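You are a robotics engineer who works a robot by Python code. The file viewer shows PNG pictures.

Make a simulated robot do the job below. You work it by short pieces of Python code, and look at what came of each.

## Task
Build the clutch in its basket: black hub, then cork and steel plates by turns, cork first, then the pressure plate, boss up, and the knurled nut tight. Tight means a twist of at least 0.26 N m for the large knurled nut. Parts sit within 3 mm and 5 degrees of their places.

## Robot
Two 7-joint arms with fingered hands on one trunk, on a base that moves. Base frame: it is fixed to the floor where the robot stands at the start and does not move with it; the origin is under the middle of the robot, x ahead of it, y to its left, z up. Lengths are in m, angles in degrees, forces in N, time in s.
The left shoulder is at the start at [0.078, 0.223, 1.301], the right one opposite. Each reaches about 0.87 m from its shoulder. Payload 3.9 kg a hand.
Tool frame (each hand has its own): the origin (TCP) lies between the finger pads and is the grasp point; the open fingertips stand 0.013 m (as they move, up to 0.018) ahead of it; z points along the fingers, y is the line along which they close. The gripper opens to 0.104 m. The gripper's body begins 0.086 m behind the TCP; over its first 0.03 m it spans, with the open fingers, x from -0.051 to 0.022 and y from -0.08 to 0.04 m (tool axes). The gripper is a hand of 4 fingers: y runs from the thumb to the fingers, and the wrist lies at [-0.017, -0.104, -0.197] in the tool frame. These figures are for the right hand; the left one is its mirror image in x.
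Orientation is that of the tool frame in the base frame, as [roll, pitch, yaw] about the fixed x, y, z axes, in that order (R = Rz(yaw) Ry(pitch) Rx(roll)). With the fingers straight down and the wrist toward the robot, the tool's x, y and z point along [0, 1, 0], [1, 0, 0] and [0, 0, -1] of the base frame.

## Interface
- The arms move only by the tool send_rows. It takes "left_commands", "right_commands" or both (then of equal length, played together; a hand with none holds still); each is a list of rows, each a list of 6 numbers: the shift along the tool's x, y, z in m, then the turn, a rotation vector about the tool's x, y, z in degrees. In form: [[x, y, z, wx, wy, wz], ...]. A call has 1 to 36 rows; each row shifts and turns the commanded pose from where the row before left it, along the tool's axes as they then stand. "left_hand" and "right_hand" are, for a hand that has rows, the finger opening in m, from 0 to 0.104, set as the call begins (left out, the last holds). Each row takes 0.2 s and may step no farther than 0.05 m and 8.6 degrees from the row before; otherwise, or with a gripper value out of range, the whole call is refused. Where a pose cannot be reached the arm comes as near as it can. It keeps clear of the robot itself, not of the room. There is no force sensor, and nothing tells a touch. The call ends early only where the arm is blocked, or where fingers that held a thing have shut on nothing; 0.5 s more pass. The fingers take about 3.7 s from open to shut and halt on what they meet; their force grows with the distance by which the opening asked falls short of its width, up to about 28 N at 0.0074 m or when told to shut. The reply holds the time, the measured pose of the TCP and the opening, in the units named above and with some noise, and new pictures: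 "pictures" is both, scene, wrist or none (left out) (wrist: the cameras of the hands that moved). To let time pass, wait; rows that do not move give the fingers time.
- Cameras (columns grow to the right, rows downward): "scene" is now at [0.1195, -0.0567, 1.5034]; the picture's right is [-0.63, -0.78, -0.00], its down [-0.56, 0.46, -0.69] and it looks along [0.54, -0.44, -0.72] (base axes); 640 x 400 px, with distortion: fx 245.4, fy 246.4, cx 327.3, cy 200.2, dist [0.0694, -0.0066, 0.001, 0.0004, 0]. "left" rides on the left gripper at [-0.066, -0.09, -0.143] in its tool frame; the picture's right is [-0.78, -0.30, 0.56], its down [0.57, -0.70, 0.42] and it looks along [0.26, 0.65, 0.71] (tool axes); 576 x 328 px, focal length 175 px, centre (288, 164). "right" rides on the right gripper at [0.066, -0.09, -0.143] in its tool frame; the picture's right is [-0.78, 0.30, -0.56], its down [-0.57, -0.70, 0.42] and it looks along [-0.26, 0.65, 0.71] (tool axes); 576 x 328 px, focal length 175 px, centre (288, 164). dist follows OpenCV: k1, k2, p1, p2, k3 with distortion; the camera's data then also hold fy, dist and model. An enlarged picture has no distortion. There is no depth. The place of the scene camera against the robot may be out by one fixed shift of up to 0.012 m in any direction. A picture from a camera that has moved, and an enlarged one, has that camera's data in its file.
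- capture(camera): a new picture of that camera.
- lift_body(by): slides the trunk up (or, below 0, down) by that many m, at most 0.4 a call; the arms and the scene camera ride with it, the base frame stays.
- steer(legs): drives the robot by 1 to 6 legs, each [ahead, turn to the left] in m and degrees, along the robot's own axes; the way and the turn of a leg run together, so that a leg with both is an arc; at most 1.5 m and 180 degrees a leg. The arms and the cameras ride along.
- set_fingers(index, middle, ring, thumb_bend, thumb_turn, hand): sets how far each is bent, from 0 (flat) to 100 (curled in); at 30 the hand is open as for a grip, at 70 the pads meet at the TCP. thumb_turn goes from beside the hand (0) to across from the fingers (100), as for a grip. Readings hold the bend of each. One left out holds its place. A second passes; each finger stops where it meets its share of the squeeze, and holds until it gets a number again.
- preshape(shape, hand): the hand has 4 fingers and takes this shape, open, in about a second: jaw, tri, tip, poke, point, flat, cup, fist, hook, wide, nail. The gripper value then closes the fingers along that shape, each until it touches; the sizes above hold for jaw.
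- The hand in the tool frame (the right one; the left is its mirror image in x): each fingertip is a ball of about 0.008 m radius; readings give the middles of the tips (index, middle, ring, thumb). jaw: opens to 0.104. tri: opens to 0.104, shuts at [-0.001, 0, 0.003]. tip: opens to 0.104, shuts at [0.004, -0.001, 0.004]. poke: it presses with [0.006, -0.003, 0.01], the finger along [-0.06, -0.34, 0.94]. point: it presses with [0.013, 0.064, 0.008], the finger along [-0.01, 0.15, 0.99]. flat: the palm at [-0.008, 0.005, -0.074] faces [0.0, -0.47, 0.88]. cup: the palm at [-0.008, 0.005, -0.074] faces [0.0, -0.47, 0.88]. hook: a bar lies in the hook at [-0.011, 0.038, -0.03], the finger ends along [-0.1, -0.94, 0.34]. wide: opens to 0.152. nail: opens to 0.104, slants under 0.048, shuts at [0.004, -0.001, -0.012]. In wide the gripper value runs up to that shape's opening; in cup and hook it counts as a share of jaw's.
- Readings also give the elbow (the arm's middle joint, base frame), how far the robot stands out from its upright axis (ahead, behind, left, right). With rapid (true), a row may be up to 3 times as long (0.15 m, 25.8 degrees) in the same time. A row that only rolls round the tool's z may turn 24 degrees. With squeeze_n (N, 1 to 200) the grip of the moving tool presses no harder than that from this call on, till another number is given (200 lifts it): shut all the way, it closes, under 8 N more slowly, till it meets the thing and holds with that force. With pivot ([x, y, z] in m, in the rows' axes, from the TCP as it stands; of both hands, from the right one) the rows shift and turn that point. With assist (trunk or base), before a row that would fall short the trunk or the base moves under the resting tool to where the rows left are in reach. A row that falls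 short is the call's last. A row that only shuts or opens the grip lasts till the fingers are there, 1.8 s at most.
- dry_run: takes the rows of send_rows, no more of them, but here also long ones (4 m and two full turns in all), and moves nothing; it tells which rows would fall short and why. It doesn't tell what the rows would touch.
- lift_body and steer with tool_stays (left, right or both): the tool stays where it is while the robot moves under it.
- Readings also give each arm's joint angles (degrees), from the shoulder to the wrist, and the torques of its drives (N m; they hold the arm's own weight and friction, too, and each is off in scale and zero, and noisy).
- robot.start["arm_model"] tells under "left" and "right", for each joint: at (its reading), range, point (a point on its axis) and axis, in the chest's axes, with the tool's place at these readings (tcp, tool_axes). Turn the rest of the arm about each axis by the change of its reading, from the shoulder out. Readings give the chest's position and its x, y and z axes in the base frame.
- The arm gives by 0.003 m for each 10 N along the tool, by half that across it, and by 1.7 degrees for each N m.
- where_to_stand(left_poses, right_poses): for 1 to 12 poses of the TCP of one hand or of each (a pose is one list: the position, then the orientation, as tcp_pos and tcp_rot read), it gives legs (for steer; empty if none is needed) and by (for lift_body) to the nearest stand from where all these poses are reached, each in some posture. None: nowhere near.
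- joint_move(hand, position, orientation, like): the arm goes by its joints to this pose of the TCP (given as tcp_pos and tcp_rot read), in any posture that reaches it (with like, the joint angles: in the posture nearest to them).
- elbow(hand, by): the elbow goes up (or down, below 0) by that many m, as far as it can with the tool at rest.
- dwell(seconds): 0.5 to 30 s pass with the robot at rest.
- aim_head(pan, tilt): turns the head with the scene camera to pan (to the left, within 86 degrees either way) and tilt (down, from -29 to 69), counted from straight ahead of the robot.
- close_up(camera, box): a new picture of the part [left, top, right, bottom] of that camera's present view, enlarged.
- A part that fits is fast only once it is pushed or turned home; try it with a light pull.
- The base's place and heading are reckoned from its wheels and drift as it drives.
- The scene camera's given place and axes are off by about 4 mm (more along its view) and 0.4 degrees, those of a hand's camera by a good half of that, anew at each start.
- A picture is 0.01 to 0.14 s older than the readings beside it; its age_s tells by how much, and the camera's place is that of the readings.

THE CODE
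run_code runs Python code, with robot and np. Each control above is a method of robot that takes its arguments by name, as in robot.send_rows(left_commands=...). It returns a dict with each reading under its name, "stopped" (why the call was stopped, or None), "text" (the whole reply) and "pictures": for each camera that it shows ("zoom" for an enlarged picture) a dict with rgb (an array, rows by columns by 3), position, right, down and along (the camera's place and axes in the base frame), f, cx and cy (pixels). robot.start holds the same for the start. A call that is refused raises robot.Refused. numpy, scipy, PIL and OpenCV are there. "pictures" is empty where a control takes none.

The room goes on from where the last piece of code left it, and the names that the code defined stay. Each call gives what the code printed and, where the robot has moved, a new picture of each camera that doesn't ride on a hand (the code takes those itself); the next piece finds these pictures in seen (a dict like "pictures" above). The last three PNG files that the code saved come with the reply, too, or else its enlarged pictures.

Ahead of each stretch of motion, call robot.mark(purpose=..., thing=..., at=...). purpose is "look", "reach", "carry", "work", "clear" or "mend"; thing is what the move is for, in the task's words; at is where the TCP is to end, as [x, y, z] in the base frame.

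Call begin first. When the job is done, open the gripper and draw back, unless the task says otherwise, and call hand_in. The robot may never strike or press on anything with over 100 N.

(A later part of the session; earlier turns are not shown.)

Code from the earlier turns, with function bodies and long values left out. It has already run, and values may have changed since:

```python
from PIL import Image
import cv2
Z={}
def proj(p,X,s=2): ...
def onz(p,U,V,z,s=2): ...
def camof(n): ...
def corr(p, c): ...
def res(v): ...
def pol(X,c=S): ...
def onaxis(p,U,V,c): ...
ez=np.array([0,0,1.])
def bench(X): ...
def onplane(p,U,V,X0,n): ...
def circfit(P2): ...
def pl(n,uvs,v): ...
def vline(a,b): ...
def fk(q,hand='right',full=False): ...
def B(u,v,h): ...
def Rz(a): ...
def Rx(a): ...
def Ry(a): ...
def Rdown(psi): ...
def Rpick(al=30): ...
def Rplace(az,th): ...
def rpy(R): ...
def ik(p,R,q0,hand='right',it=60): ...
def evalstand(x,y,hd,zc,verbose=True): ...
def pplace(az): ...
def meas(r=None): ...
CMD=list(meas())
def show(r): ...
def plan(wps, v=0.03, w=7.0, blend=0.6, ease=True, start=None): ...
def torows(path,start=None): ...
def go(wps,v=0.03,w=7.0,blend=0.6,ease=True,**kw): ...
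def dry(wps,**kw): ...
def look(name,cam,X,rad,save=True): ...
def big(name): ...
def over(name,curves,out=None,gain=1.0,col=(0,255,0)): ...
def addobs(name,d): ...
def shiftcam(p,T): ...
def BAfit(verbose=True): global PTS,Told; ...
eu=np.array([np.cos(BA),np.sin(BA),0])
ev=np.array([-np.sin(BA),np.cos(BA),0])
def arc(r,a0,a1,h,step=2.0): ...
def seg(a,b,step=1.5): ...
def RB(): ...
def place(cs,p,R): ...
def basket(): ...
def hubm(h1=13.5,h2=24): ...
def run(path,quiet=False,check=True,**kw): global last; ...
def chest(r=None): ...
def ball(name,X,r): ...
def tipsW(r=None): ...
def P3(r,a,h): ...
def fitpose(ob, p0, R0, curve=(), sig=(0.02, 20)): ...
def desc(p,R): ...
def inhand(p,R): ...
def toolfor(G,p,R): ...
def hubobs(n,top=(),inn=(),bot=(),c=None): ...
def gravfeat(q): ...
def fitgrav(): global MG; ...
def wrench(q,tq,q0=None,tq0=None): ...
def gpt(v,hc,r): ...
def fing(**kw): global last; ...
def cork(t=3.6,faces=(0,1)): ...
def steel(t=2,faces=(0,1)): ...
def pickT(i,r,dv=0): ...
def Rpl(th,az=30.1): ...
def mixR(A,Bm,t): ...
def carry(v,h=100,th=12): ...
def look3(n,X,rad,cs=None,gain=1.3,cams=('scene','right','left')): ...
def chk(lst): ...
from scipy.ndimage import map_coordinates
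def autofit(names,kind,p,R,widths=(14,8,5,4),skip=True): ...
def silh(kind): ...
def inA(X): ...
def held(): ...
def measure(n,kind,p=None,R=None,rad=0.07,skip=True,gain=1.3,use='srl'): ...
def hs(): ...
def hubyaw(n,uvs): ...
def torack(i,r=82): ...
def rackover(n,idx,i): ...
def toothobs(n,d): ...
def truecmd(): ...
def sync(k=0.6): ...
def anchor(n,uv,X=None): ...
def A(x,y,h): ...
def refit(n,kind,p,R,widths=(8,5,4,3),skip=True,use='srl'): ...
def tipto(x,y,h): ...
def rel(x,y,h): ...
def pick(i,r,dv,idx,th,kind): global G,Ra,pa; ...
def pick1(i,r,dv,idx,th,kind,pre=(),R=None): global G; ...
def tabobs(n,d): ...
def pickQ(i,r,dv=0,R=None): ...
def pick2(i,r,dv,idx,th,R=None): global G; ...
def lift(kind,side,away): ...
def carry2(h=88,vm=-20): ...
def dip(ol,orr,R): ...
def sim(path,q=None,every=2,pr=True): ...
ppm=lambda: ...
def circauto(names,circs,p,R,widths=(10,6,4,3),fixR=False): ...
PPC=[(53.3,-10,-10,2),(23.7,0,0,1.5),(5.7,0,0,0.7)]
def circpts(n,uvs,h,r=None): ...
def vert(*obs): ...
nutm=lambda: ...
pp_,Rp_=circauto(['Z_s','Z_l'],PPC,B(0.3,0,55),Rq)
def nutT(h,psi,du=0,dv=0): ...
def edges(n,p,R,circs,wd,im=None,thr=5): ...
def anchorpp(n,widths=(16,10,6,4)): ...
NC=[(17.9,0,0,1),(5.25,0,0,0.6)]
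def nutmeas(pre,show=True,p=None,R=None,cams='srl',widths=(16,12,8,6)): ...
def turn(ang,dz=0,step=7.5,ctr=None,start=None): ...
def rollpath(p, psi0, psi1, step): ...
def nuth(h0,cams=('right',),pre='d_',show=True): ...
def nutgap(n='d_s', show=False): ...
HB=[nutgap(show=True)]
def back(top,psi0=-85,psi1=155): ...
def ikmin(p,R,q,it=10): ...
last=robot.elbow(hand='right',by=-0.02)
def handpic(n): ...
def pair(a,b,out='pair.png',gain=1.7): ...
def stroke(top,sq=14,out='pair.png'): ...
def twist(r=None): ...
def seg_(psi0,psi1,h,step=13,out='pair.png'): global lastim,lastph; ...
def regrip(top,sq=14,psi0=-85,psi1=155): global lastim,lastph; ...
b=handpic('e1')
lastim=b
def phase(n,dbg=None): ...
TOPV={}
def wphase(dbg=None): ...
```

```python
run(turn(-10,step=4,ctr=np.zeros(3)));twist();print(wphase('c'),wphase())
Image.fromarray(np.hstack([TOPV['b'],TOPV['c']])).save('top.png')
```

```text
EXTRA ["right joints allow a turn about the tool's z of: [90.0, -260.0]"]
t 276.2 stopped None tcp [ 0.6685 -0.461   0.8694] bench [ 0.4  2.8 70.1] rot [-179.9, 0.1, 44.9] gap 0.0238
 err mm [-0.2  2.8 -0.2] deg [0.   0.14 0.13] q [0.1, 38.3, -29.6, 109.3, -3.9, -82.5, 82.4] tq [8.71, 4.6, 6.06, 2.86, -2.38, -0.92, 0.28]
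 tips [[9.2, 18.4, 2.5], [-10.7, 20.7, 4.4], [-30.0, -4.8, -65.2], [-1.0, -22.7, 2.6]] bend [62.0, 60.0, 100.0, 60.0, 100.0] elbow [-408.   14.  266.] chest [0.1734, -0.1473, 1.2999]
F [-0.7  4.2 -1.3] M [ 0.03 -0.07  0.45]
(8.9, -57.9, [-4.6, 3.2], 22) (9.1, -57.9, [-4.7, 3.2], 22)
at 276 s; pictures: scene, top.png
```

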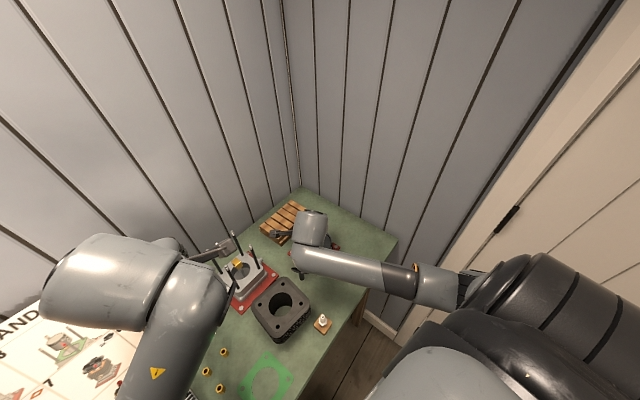

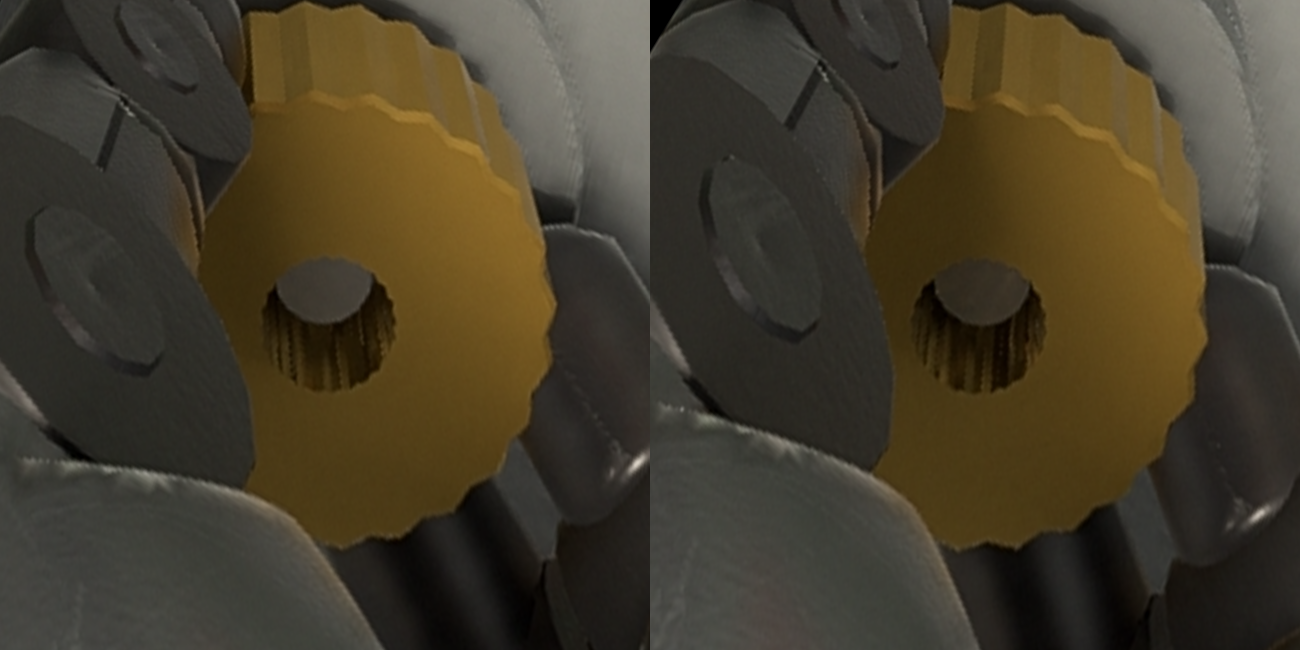

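```python
run(turn(-12,step=4,ctr=np.zeros(3)));twist();print(wphase('d'),wphase())
Image.fromarray(np.hstack([TOPV['c'],TOPV['d']])).save('top.png')
```

```text
EXTRA ["right joints allow a turn about the tool's z of: [80.0, -270.0]"]
t 277.3 stopped None tcp [ 0.6684 -0.4614  0.8694] bench [ 0.2  2.4 70.1] rot [-179.9, 0.0, 32.9] gap 0.0242
 err mm [-0.3  2.4 -0.2] deg [0.08 0.05 0.13] q [2.3, 33.0, -29.0, 106.1, -7.2, -90.6, 89.6] tq [8.41, 3.95, 5.66, 3.94, -2.33, -1.24, 0.32]
 tips [[9.1, 20.2, 2.8], [-10.7, 20.7, 4.4], [-30.0, -4.8, -65.2], [-1.0, -22.7, 2.6]] bend [61.0, 60.0, 100.0, 60.0, 100.0] elbow [-391.   36.  253.] chest [0.1737, -0.1476, 1.2999]
F [ 2.1  2.7 -3.7] M [ 0.01 -0.06  0.53]
(11.4, -69.9, [-3.9, 3.3], 22) (11.3, -69.9, [-3.9, 3.4], 22)
at 277 s; pictures: scene, top.png
```

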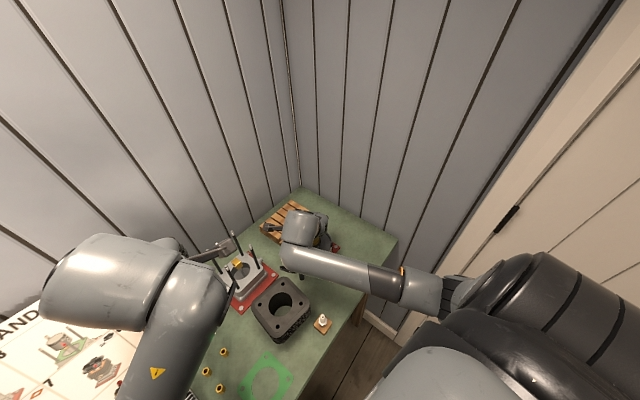

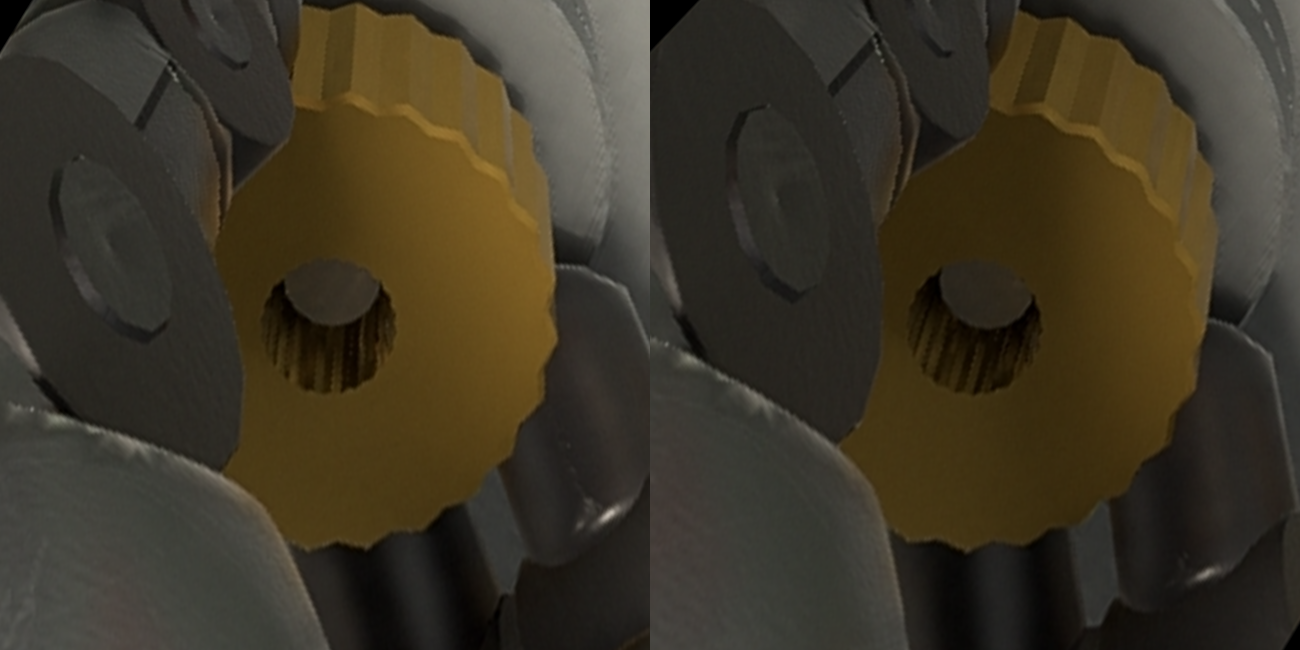

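```python
old=[('s1',[3.8,17.6,-21.4,99.0,-21.4,-99.2,90.3],[9.39,-0.14,1.26,3.71,-0.77,0.48,0.13]),
('s2',[4.0,21.8,-23.6,100.7,-15.9,-99.0,94.2],[11.84,1.85,3.22,4.69,-2.26,0.44,0.17]),
('s3',[4.5,24.0,-25.1,101.3,-13.6,-99.6,96.2],[11.27,2.12,3.55,4.29,-2.07,0.3,0.19]),
('s4',[5.4,26.3,-26.9,101.4,-10.7,-100.3,98.5],[13.11,2.51,4.61,4.72,-2.56,0.74,0.27]),
('s5',[6.0,29.1,-29.1,102.1,-8.2,-100.4,100.9],[11.4,3.1,4.52,4.16,-2.02,0.62,0.19]),
('s5e',[4.0,21.2,-23.3,100.2,-16.1,-98.9,94.0],[11.09,2.16,3.46,4.45,-2.34,0.7,0.21]),
('s6',[4.4,22.5,-24.3,100.2,-15.1,-99.2,95.7],[10.36,2.28,3.19,4.04,-1.61,0.2,0.13]),
('s7',[5.1,24.6,-25.7,100.7,-12.3,-99.9,97.1],[8.83,1.69,2.99,3.89,-1.27,-0.87,0.17]),
('s8',[5.9,27.5,-28.0,101.3,-9.7,-100.3,99.6],[9.53,2.77,3.85,3.08,-1.61,-0.35,0.17]),
('open',[6.0,27.5,-28.0,101.0,-9.7,-100.3,99.6],[9.81,2.53,3.5,4.08,-1.5,-0.03,0.09]),
('open-20',[-4.5,55.2,-29.6,114.2,12.6,-54.2,56.2],[7.54,5.42,5.73,3.28,-1.15,0.53,0.03]),
('t1',[-3.3,45.5,-29.1,112.7,2.1,-69.2,70.6],[9.48,5.33,6.96,3.45,-2.3,-0.18,0.22]),
('t2',[-1.8,42.8,-29.7,111.5,-0.7,-75.0,76.4],[8.17,4.79,5.82,3.03,-2.04,-0.66,0.27]),
('t3',[0.1,38.3,-29.6,109.3,-3.9,-82.5,82.4],[8.71,4.6,6.06,2.86,-2.38,-0.92,0.28]),
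('t4',last['right_joint angles'],last['right_joint torques'])]
for n,q,tq in old:
    print(n,(np.array(tq)-gravfeat(np.array(q))@MG).round(2),end=' ');twist({'right_joint angles':q,'right_joint torques':tq})
pos,Rt,Ps,As=fk(np.array(last['right_joint angles']),'right',True);print(np.r_[np.cross(As,pos-Ps).T,As.T].round(3))
truecmd();print(76.5+nutgap(show=True)-HB[0])
```

```text
s1 [ 2.75 -2.34 -0.69 -1.29  0.95  0.52  0.13] F [-3.2 -2.8  3.4] M [-0.01 -0.08  0.14]
s2 [ 5.19 -0.71  0.83 -0.2  -0.55  0.5   0.17] F [-4.2  0.3 -1.8] M [ 0.02 -0.07  0.07]
s3 [ 4.59 -0.62  0.94 -0.5  -0.37  0.39  0.19] F [-3.9  0.5 -0.9] M [ 0.01 -0.08  0.12]
s4 [ 6.34 -0.42  1.77  0.05 -0.87  0.87  0.27] F [-6.7  1.  -2.2] M [ 0.01 -0.08  0.07]
s5 [ 4.6  -0.04  1.41 -0.38 -0.33  0.79  0.19] F [-5.8  0.8  0.2] M [-0.01 -0.07  0.03]
s5e [ 4.44 -0.35  1.13 -0.45 -0.64  0.76  0.21] F [-5.6  1.5 -0.4] M [ 0.02 -0.05  0.05]
s6 [ 3.67 -0.34  0.73 -0.8   0.1   0.28  0.13] F [-3.2  0.2  0.6] M [-0.01 -0.08  0.09]
s7 [ 2.07 -1.11  0.32 -0.86  0.43 -0.76  0.17] F [ 1.9 -1.3 -0.7] M [-0.01 -0.08  0.37]
s8 [ 2.71 -0.25  0.89 -1.53  0.09 -0.2   0.17] F [-1.7  1.1  1. ] M [-0.   -0.08  0.22]
open [ 2.97 -0.51  0.54 -0.52  0.2   0.13  0.09] F [-1.9 -0.4  0.2] M [-0.02 -0.07  0.09]
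open-20 [ 1.83  0.24  0.44 -0.81  0.31  0.01  0.03] F [-2.8  0.3  2.1] M [-0.02 -0.05  0.02]
t1 [ 3.71  0.91  2.39 -1.09 -0.68 -0.5   0.22] F [-3.2  3.4 -1.4] M [ 0.02 -0.06  0.3 ]
t2 [ 2.25  0.58  1.47 -1.54 -0.37 -0.88  0.27] F [-0.9  3.2 -0.5] M [ 0.02 -0.06  0.43]
t3 [ 2.58  0.74  2.09 -1.77 -0.68 -1.04  0.28] F [-0.7  4.2 -1.3] M [ 0.03 -0.07  0.45]
t4 [ 2.03  0.51  2.17 -0.73 -0.61 -1.24  0.32] F [ 2.1  2.7 -3.7] M [ 0.01 -0.06  0.53]
[[ 0.458  0.002  0.161  0.104 -0.087  0.179  0.036]
 [ 0.127 -0.447 -0.342  0.28   0.134  0.128  0.008]
 [ 0.409  0.093  0.23   0.311 -0.153  0.014  0.01 ]
 [ 0.    -0.999  0.039  0.475  0.834  0.436  0.329]
 [-0.955 -0.012 -0.545 -0.728  0.551 -0.671 -0.501]
 [ 0.296 -0.038 -0.838  0.495  0.011  0.6   -0.8  ]]
cmd - meas at tips (mm) [[-0.2, -2.6, -0.4], [-0.4, -2.7, 0.2], [0.0, -1.5, -0.5], [0.5, -2.1, -0.7]]
72.3316666666669
at 277 s; pictures: scene, d_s.png
```

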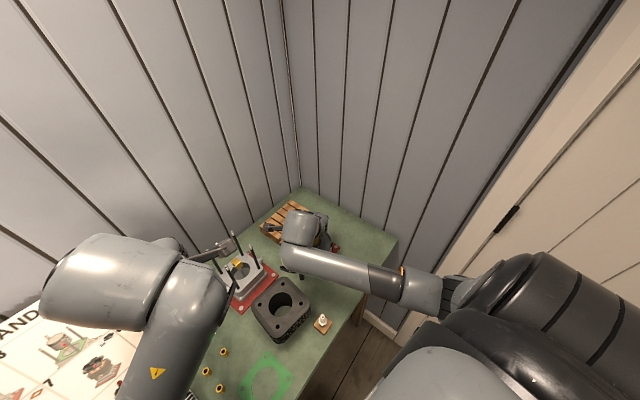

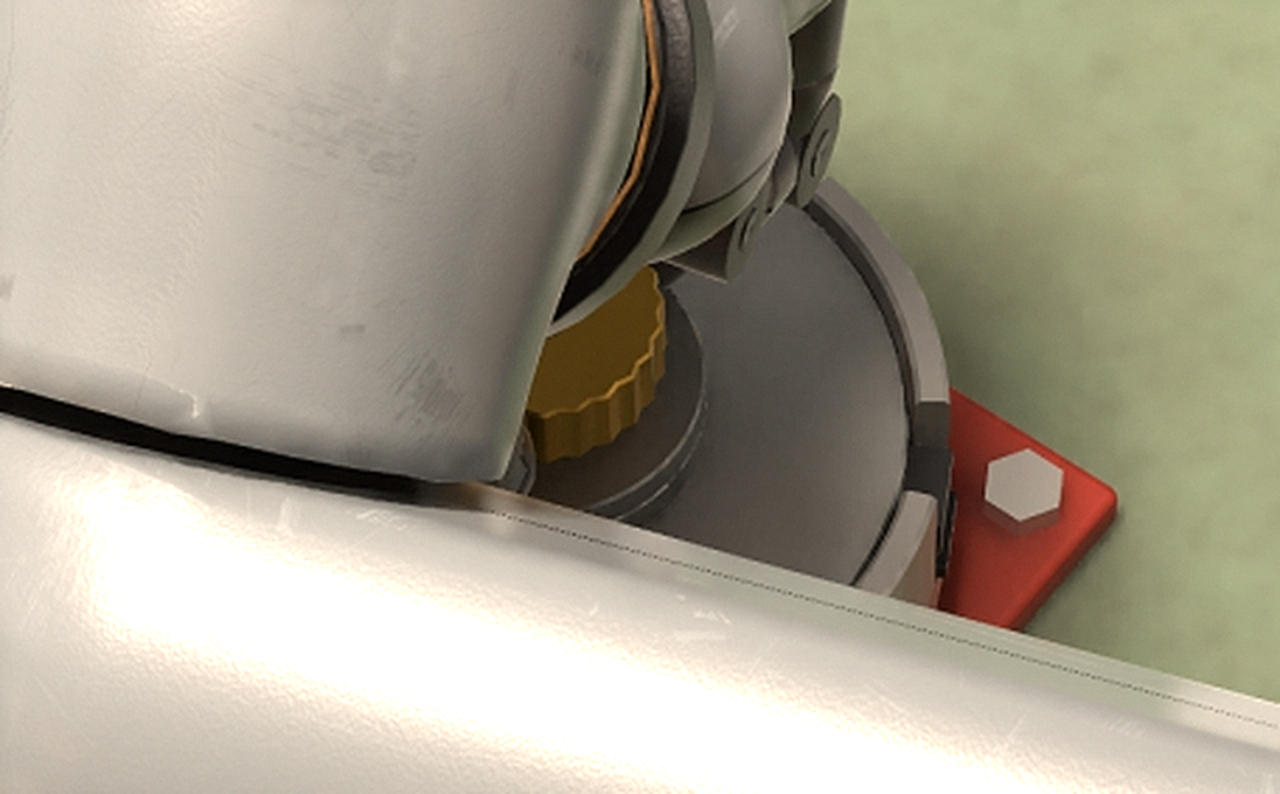

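```python
run(turn(-9,step=4,ctr=np.zeros(3)));T1=twist();print(wphase('e'))
rl=dict(last)
robot.mark(purpose='clear',thing='knurled nut',at=list(map(float,B(-90,-30,190))))
run([tuple(CMD)],right_hand=0.055);T0=twist();print(wphase('f'))
print('twist',T1-T0)
Image.fromarray(np.hstack([TOPV['e'],TOPV['f']])).save('top.png')
```

```text
EXTRA ["right joints allow a turn about the tool's z of: [70.0, -280.0]"]
t 278.6 stopped None tcp [ 0.6716 -0.4615  0.8685] bench [ 3.3  1.6 69.2] rot [180.0, -0.1, 23.7] gap 0.0245
 err mm [ 2.9  2.3 -1.1] deg [ 0.04 -0.09 -0.07] q [4.7, 29.8, -28.7, 103.3, -8.5, -96.7, 95.9] tq [8.29, 3.39, 4.81, 3.47, -2.06, -1.83, 0.13]
 tips [[8.0, 19.1, 3.3], [-10.7, 20.7, 4.4], [-30.0, -4.8, -65.2], [7.2, -20.1, 2.3]] bend [62.0, 60.0, 100.0, 60.0, 97.0] elbow [-376.   46.  243.] chest [0.1748, -0.1456, 1.2992]
F [ 4.9  2.3 -3.9] M [ 0.01 -0.09  0.43]
(4.8, -79.1, [-5.8, 2.6], 22)
EXTRA ["right joints allow a turn about the tool's z of: [70.0, -280.0]"]
t 280.1 stopped None tcp [ 0.6682 -0.4647  0.8695] bench [-0.7 -0.7 70.2] rot [180.0, 0.0, 22.8] gap 0.055
 err mm [-0.5 -0.9 -0.1] deg [-0.   -0.   -0.97] q [4.7, 29.8, -28.6, 103.2, -8.5, -97.1, 96.1] tq [9.5, 2.56, 3.68, 4.04, -1.43, -0.08, 0.03]
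 tips [[9.4, 35.8, 4.7], [-11.3, 34.9, 4.3], [-30.1, -6.3, -55.2], [-0.3, -37.2, 3.1]] bend [49.0, 49.0, 96.0, 48.0, 100.0] elbow [-378.   47.  246.] chest [0.1727, -0.1476, 1.2984]
F [-1.3 -0.4  0.2] M [-0.02 -0.08  0.04]
(7.0, -80.0, [-2.0, 2.5], 23)
twist 0.38216626100555895
at 280 s; pictures: scene, top.png
```

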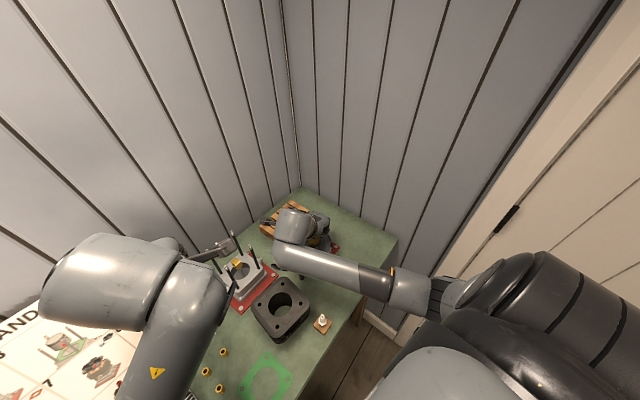

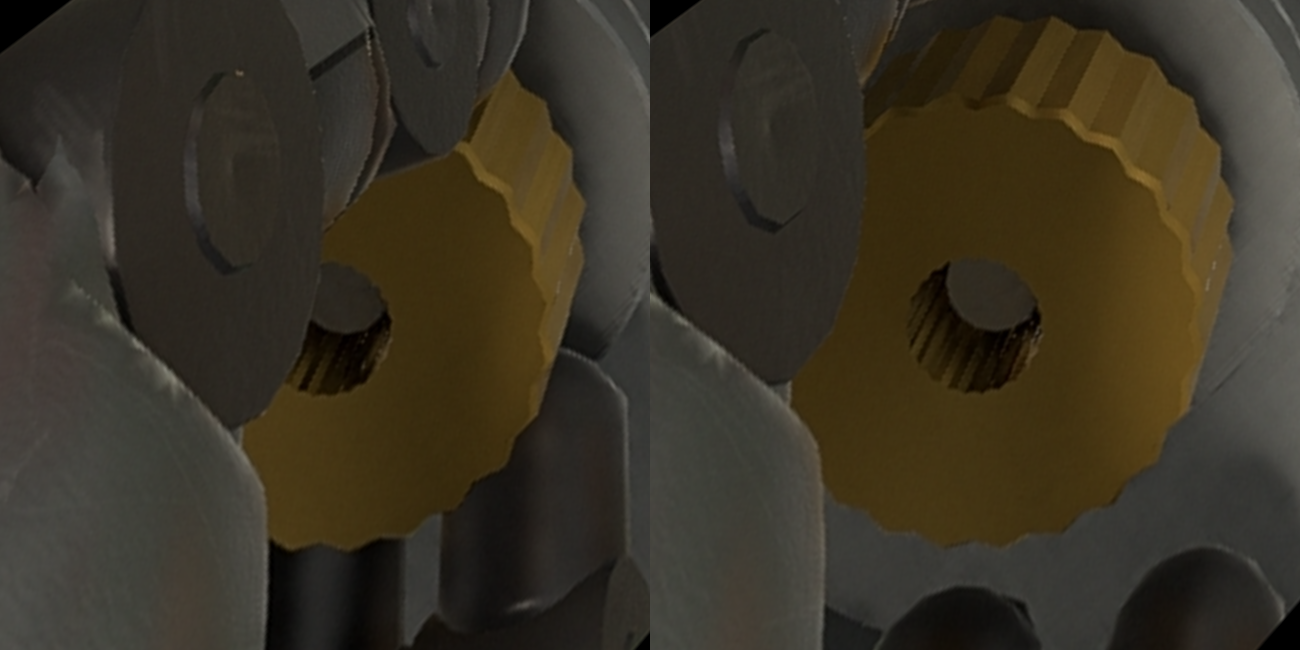

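```python
go([(CMD[0]+ez*0.04,CMD[1],0.018),(B(-90,-30,190),Rdown(-10))],v=0.025,right_hand=0.104)
look3('g_',B(0,0,45),0.072,gain=1.25)
```

```text
EXTRA ["right joints allow a turn about the tool's z of: [70.0, -220.0]"]
t 283.4 stopped None tcp [ 0.5875 -0.5113  0.9893] bench [-89.7 -28.3 190. ] rot [-179.9, 0.0, 91.8] gap 0.1015
 err mm [-0.1  1.7 -0. ] deg [-0.    0.1  -0.97] q [-32.5, 62.8, 6.9, 138.0, 37.8, -56.8, 33.0] tq [3.15, 4.81, 6.04, 2.53, -1.07, 0.81, 0.06]
 tips [[11.7, 58.9, 3.5], [-11.3, 58.8, 4.0], [-30.4, -6.6, -54.2], [0.0, -59.8, 0.2]] bend [31.0, 30.0, 95.0, 34.0, 98.0] elbow [-546.  -38.  392.] chest [0.1728, -0.1477, 1.2987]
at 283 s; pictures: scene, g_s.png, g_r.png, g_l.png
```

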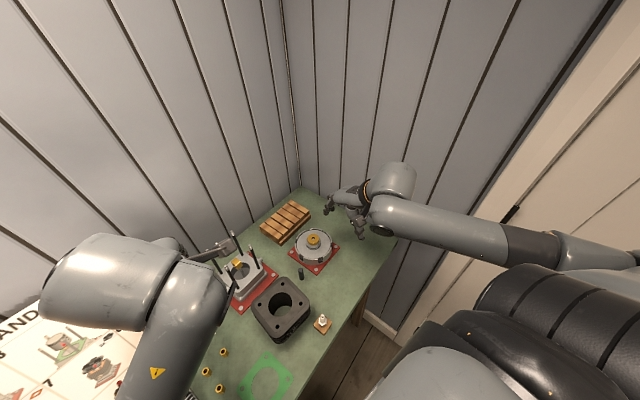

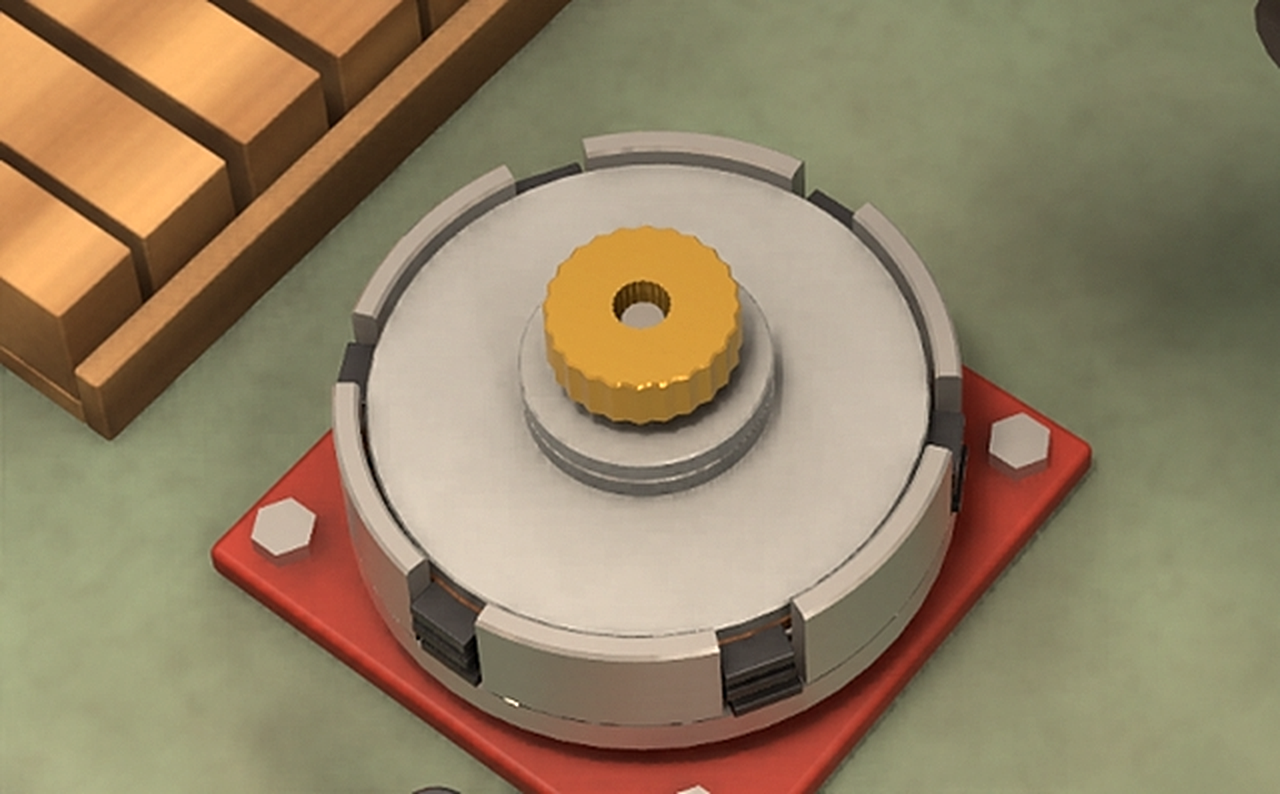

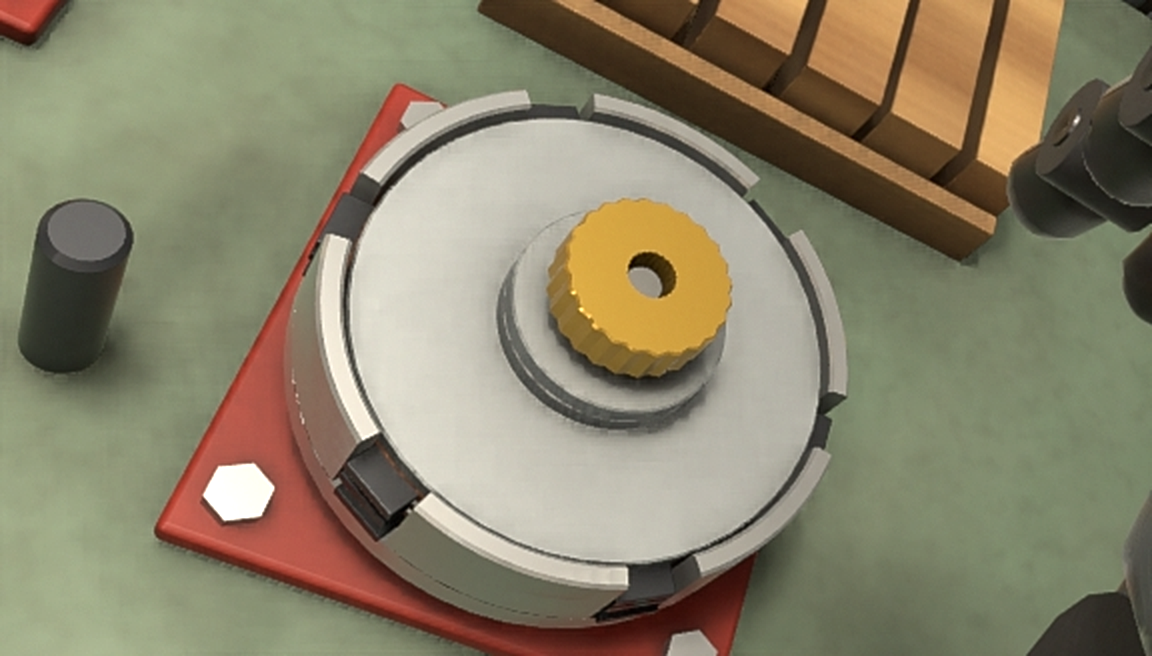

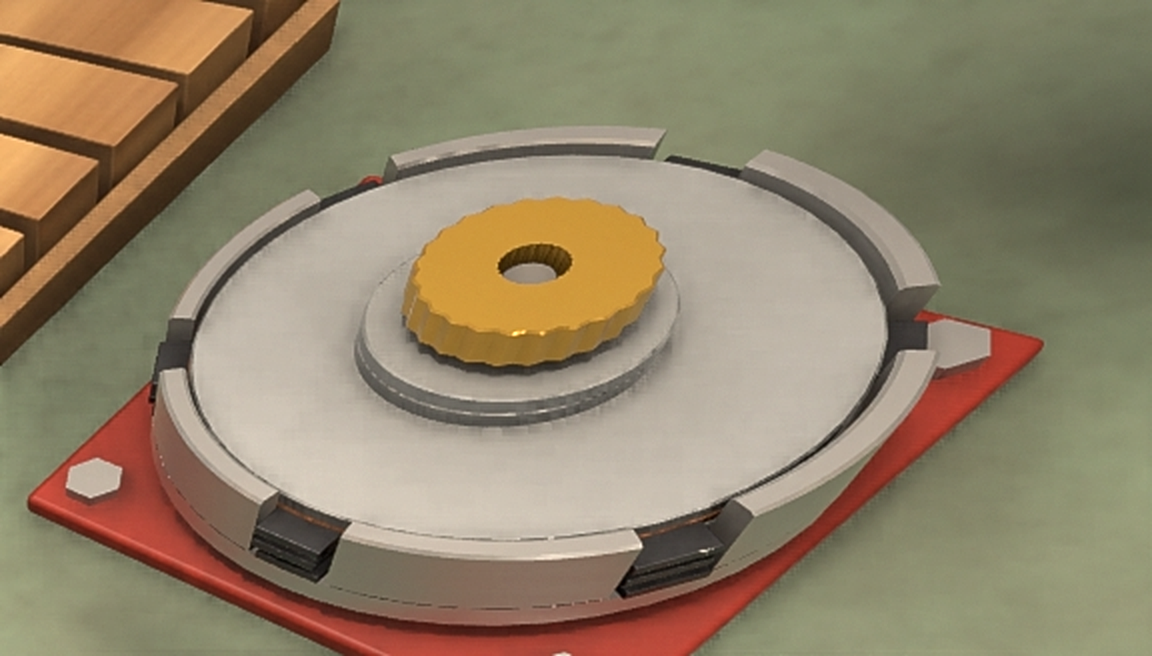

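```python
for c in 'srl': anchorpp('g_'+c)
circauto(['g_s','g_r','g_l'],PPC,pp_,RB());circauto(['g_s','g_r','g_l'],NC,B(0,0,72),RB(),widths=(10,8,6))
look('h_s','scene',B(20,130,20),0.33)
look('h_r','right',B(*P3(57,150.1,35)),0.022,save=False);over('h_r',[],gain=1.9)
Image.fromarray(robot.start['pictures']['scene']['rgb']).resize((1280,800),Image.BICUBIC).save('start.png')
```

```text
g_s shift [0.7 0.1 0. ]
g_r shift [ 0.4  1.1 -0.4]
g_l shift [ 1.   0.5 -0.5]
n 682 med 0.65 bench [ 0.5 -0.2 54.9] rpy in bench [0.2 0.2 0. ]
n 501 med 0.96 bench [ 0.1  0.5 73.4] rpy in bench [-0.4  0.5 -0. ]
at 283 s; pictures: h_s.png, h_r.png, start.png
```

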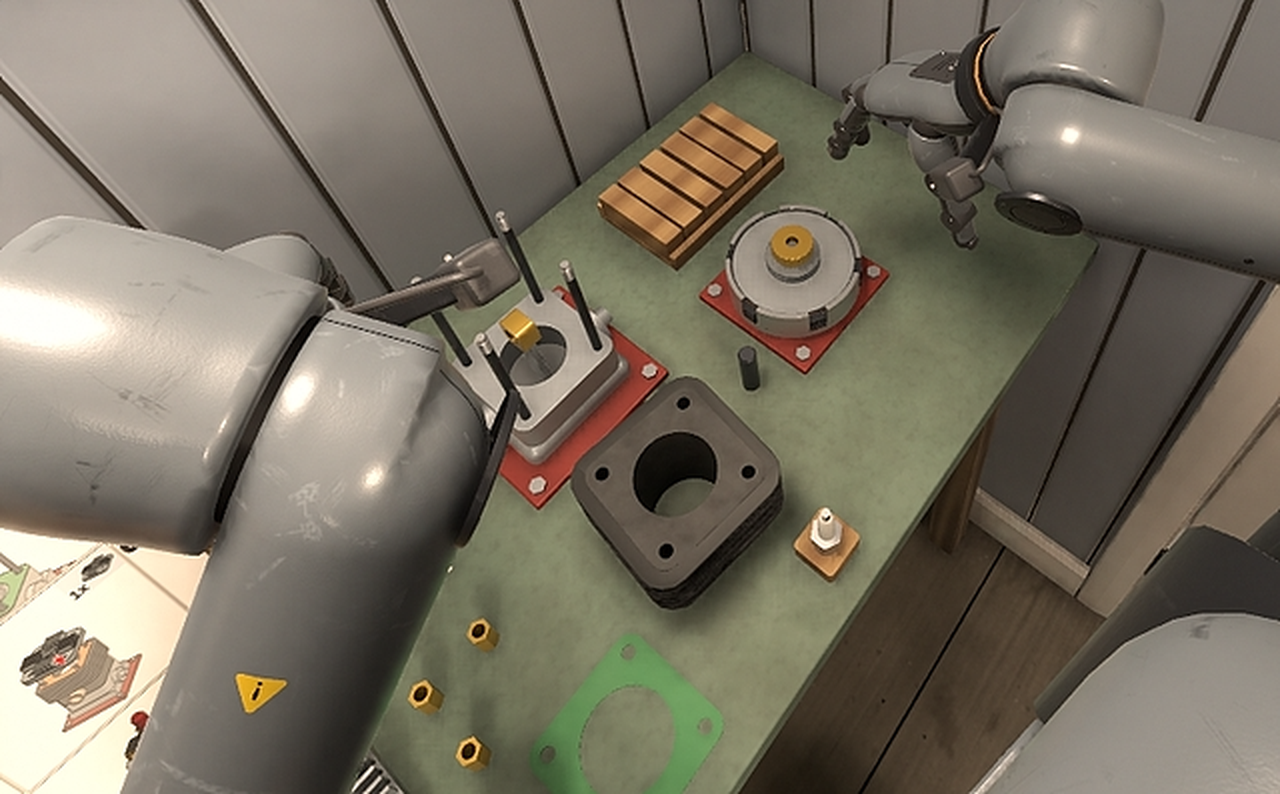

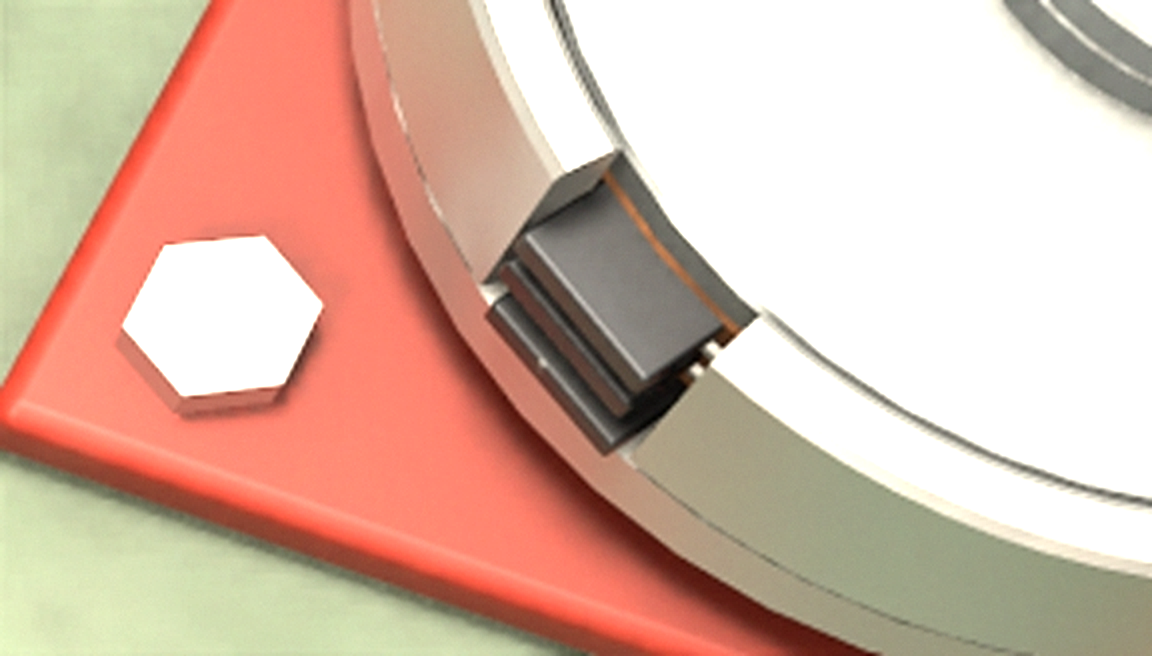

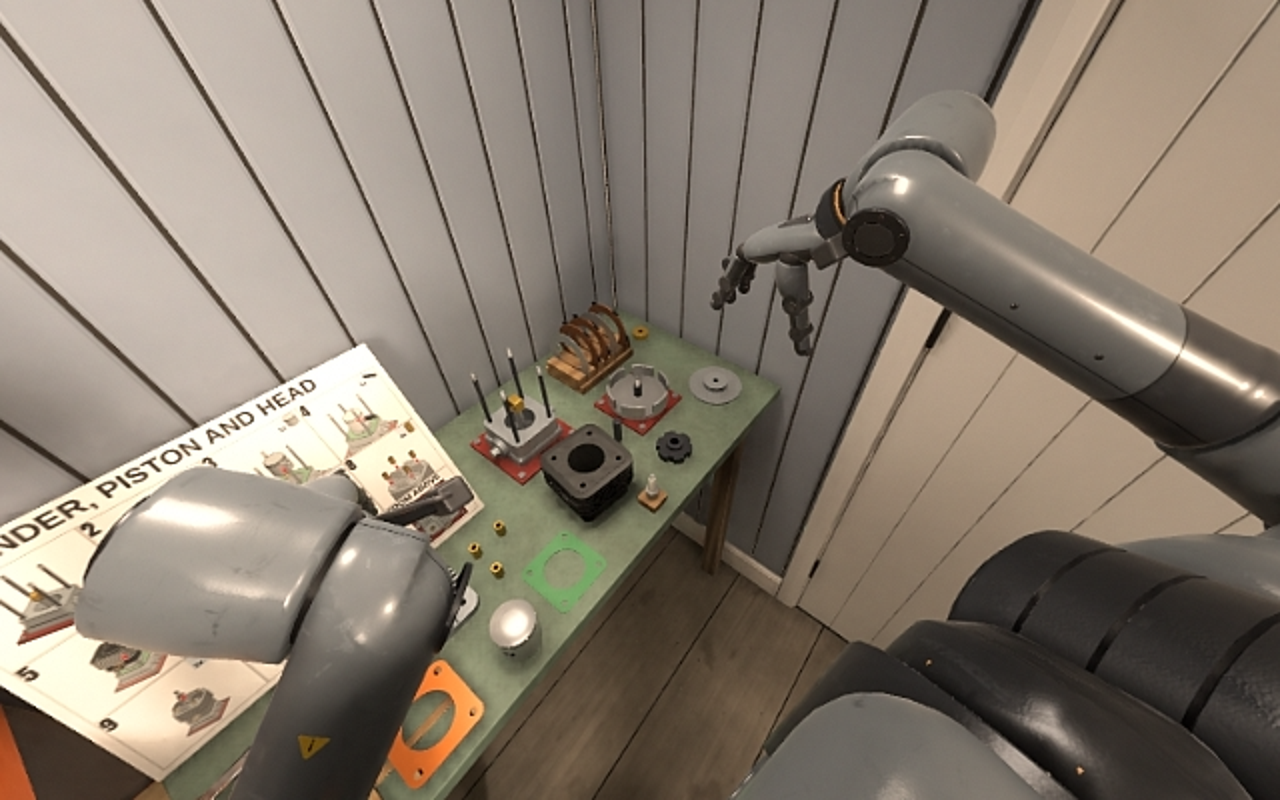

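Request:
hand_in()

```text
Handed in.
```

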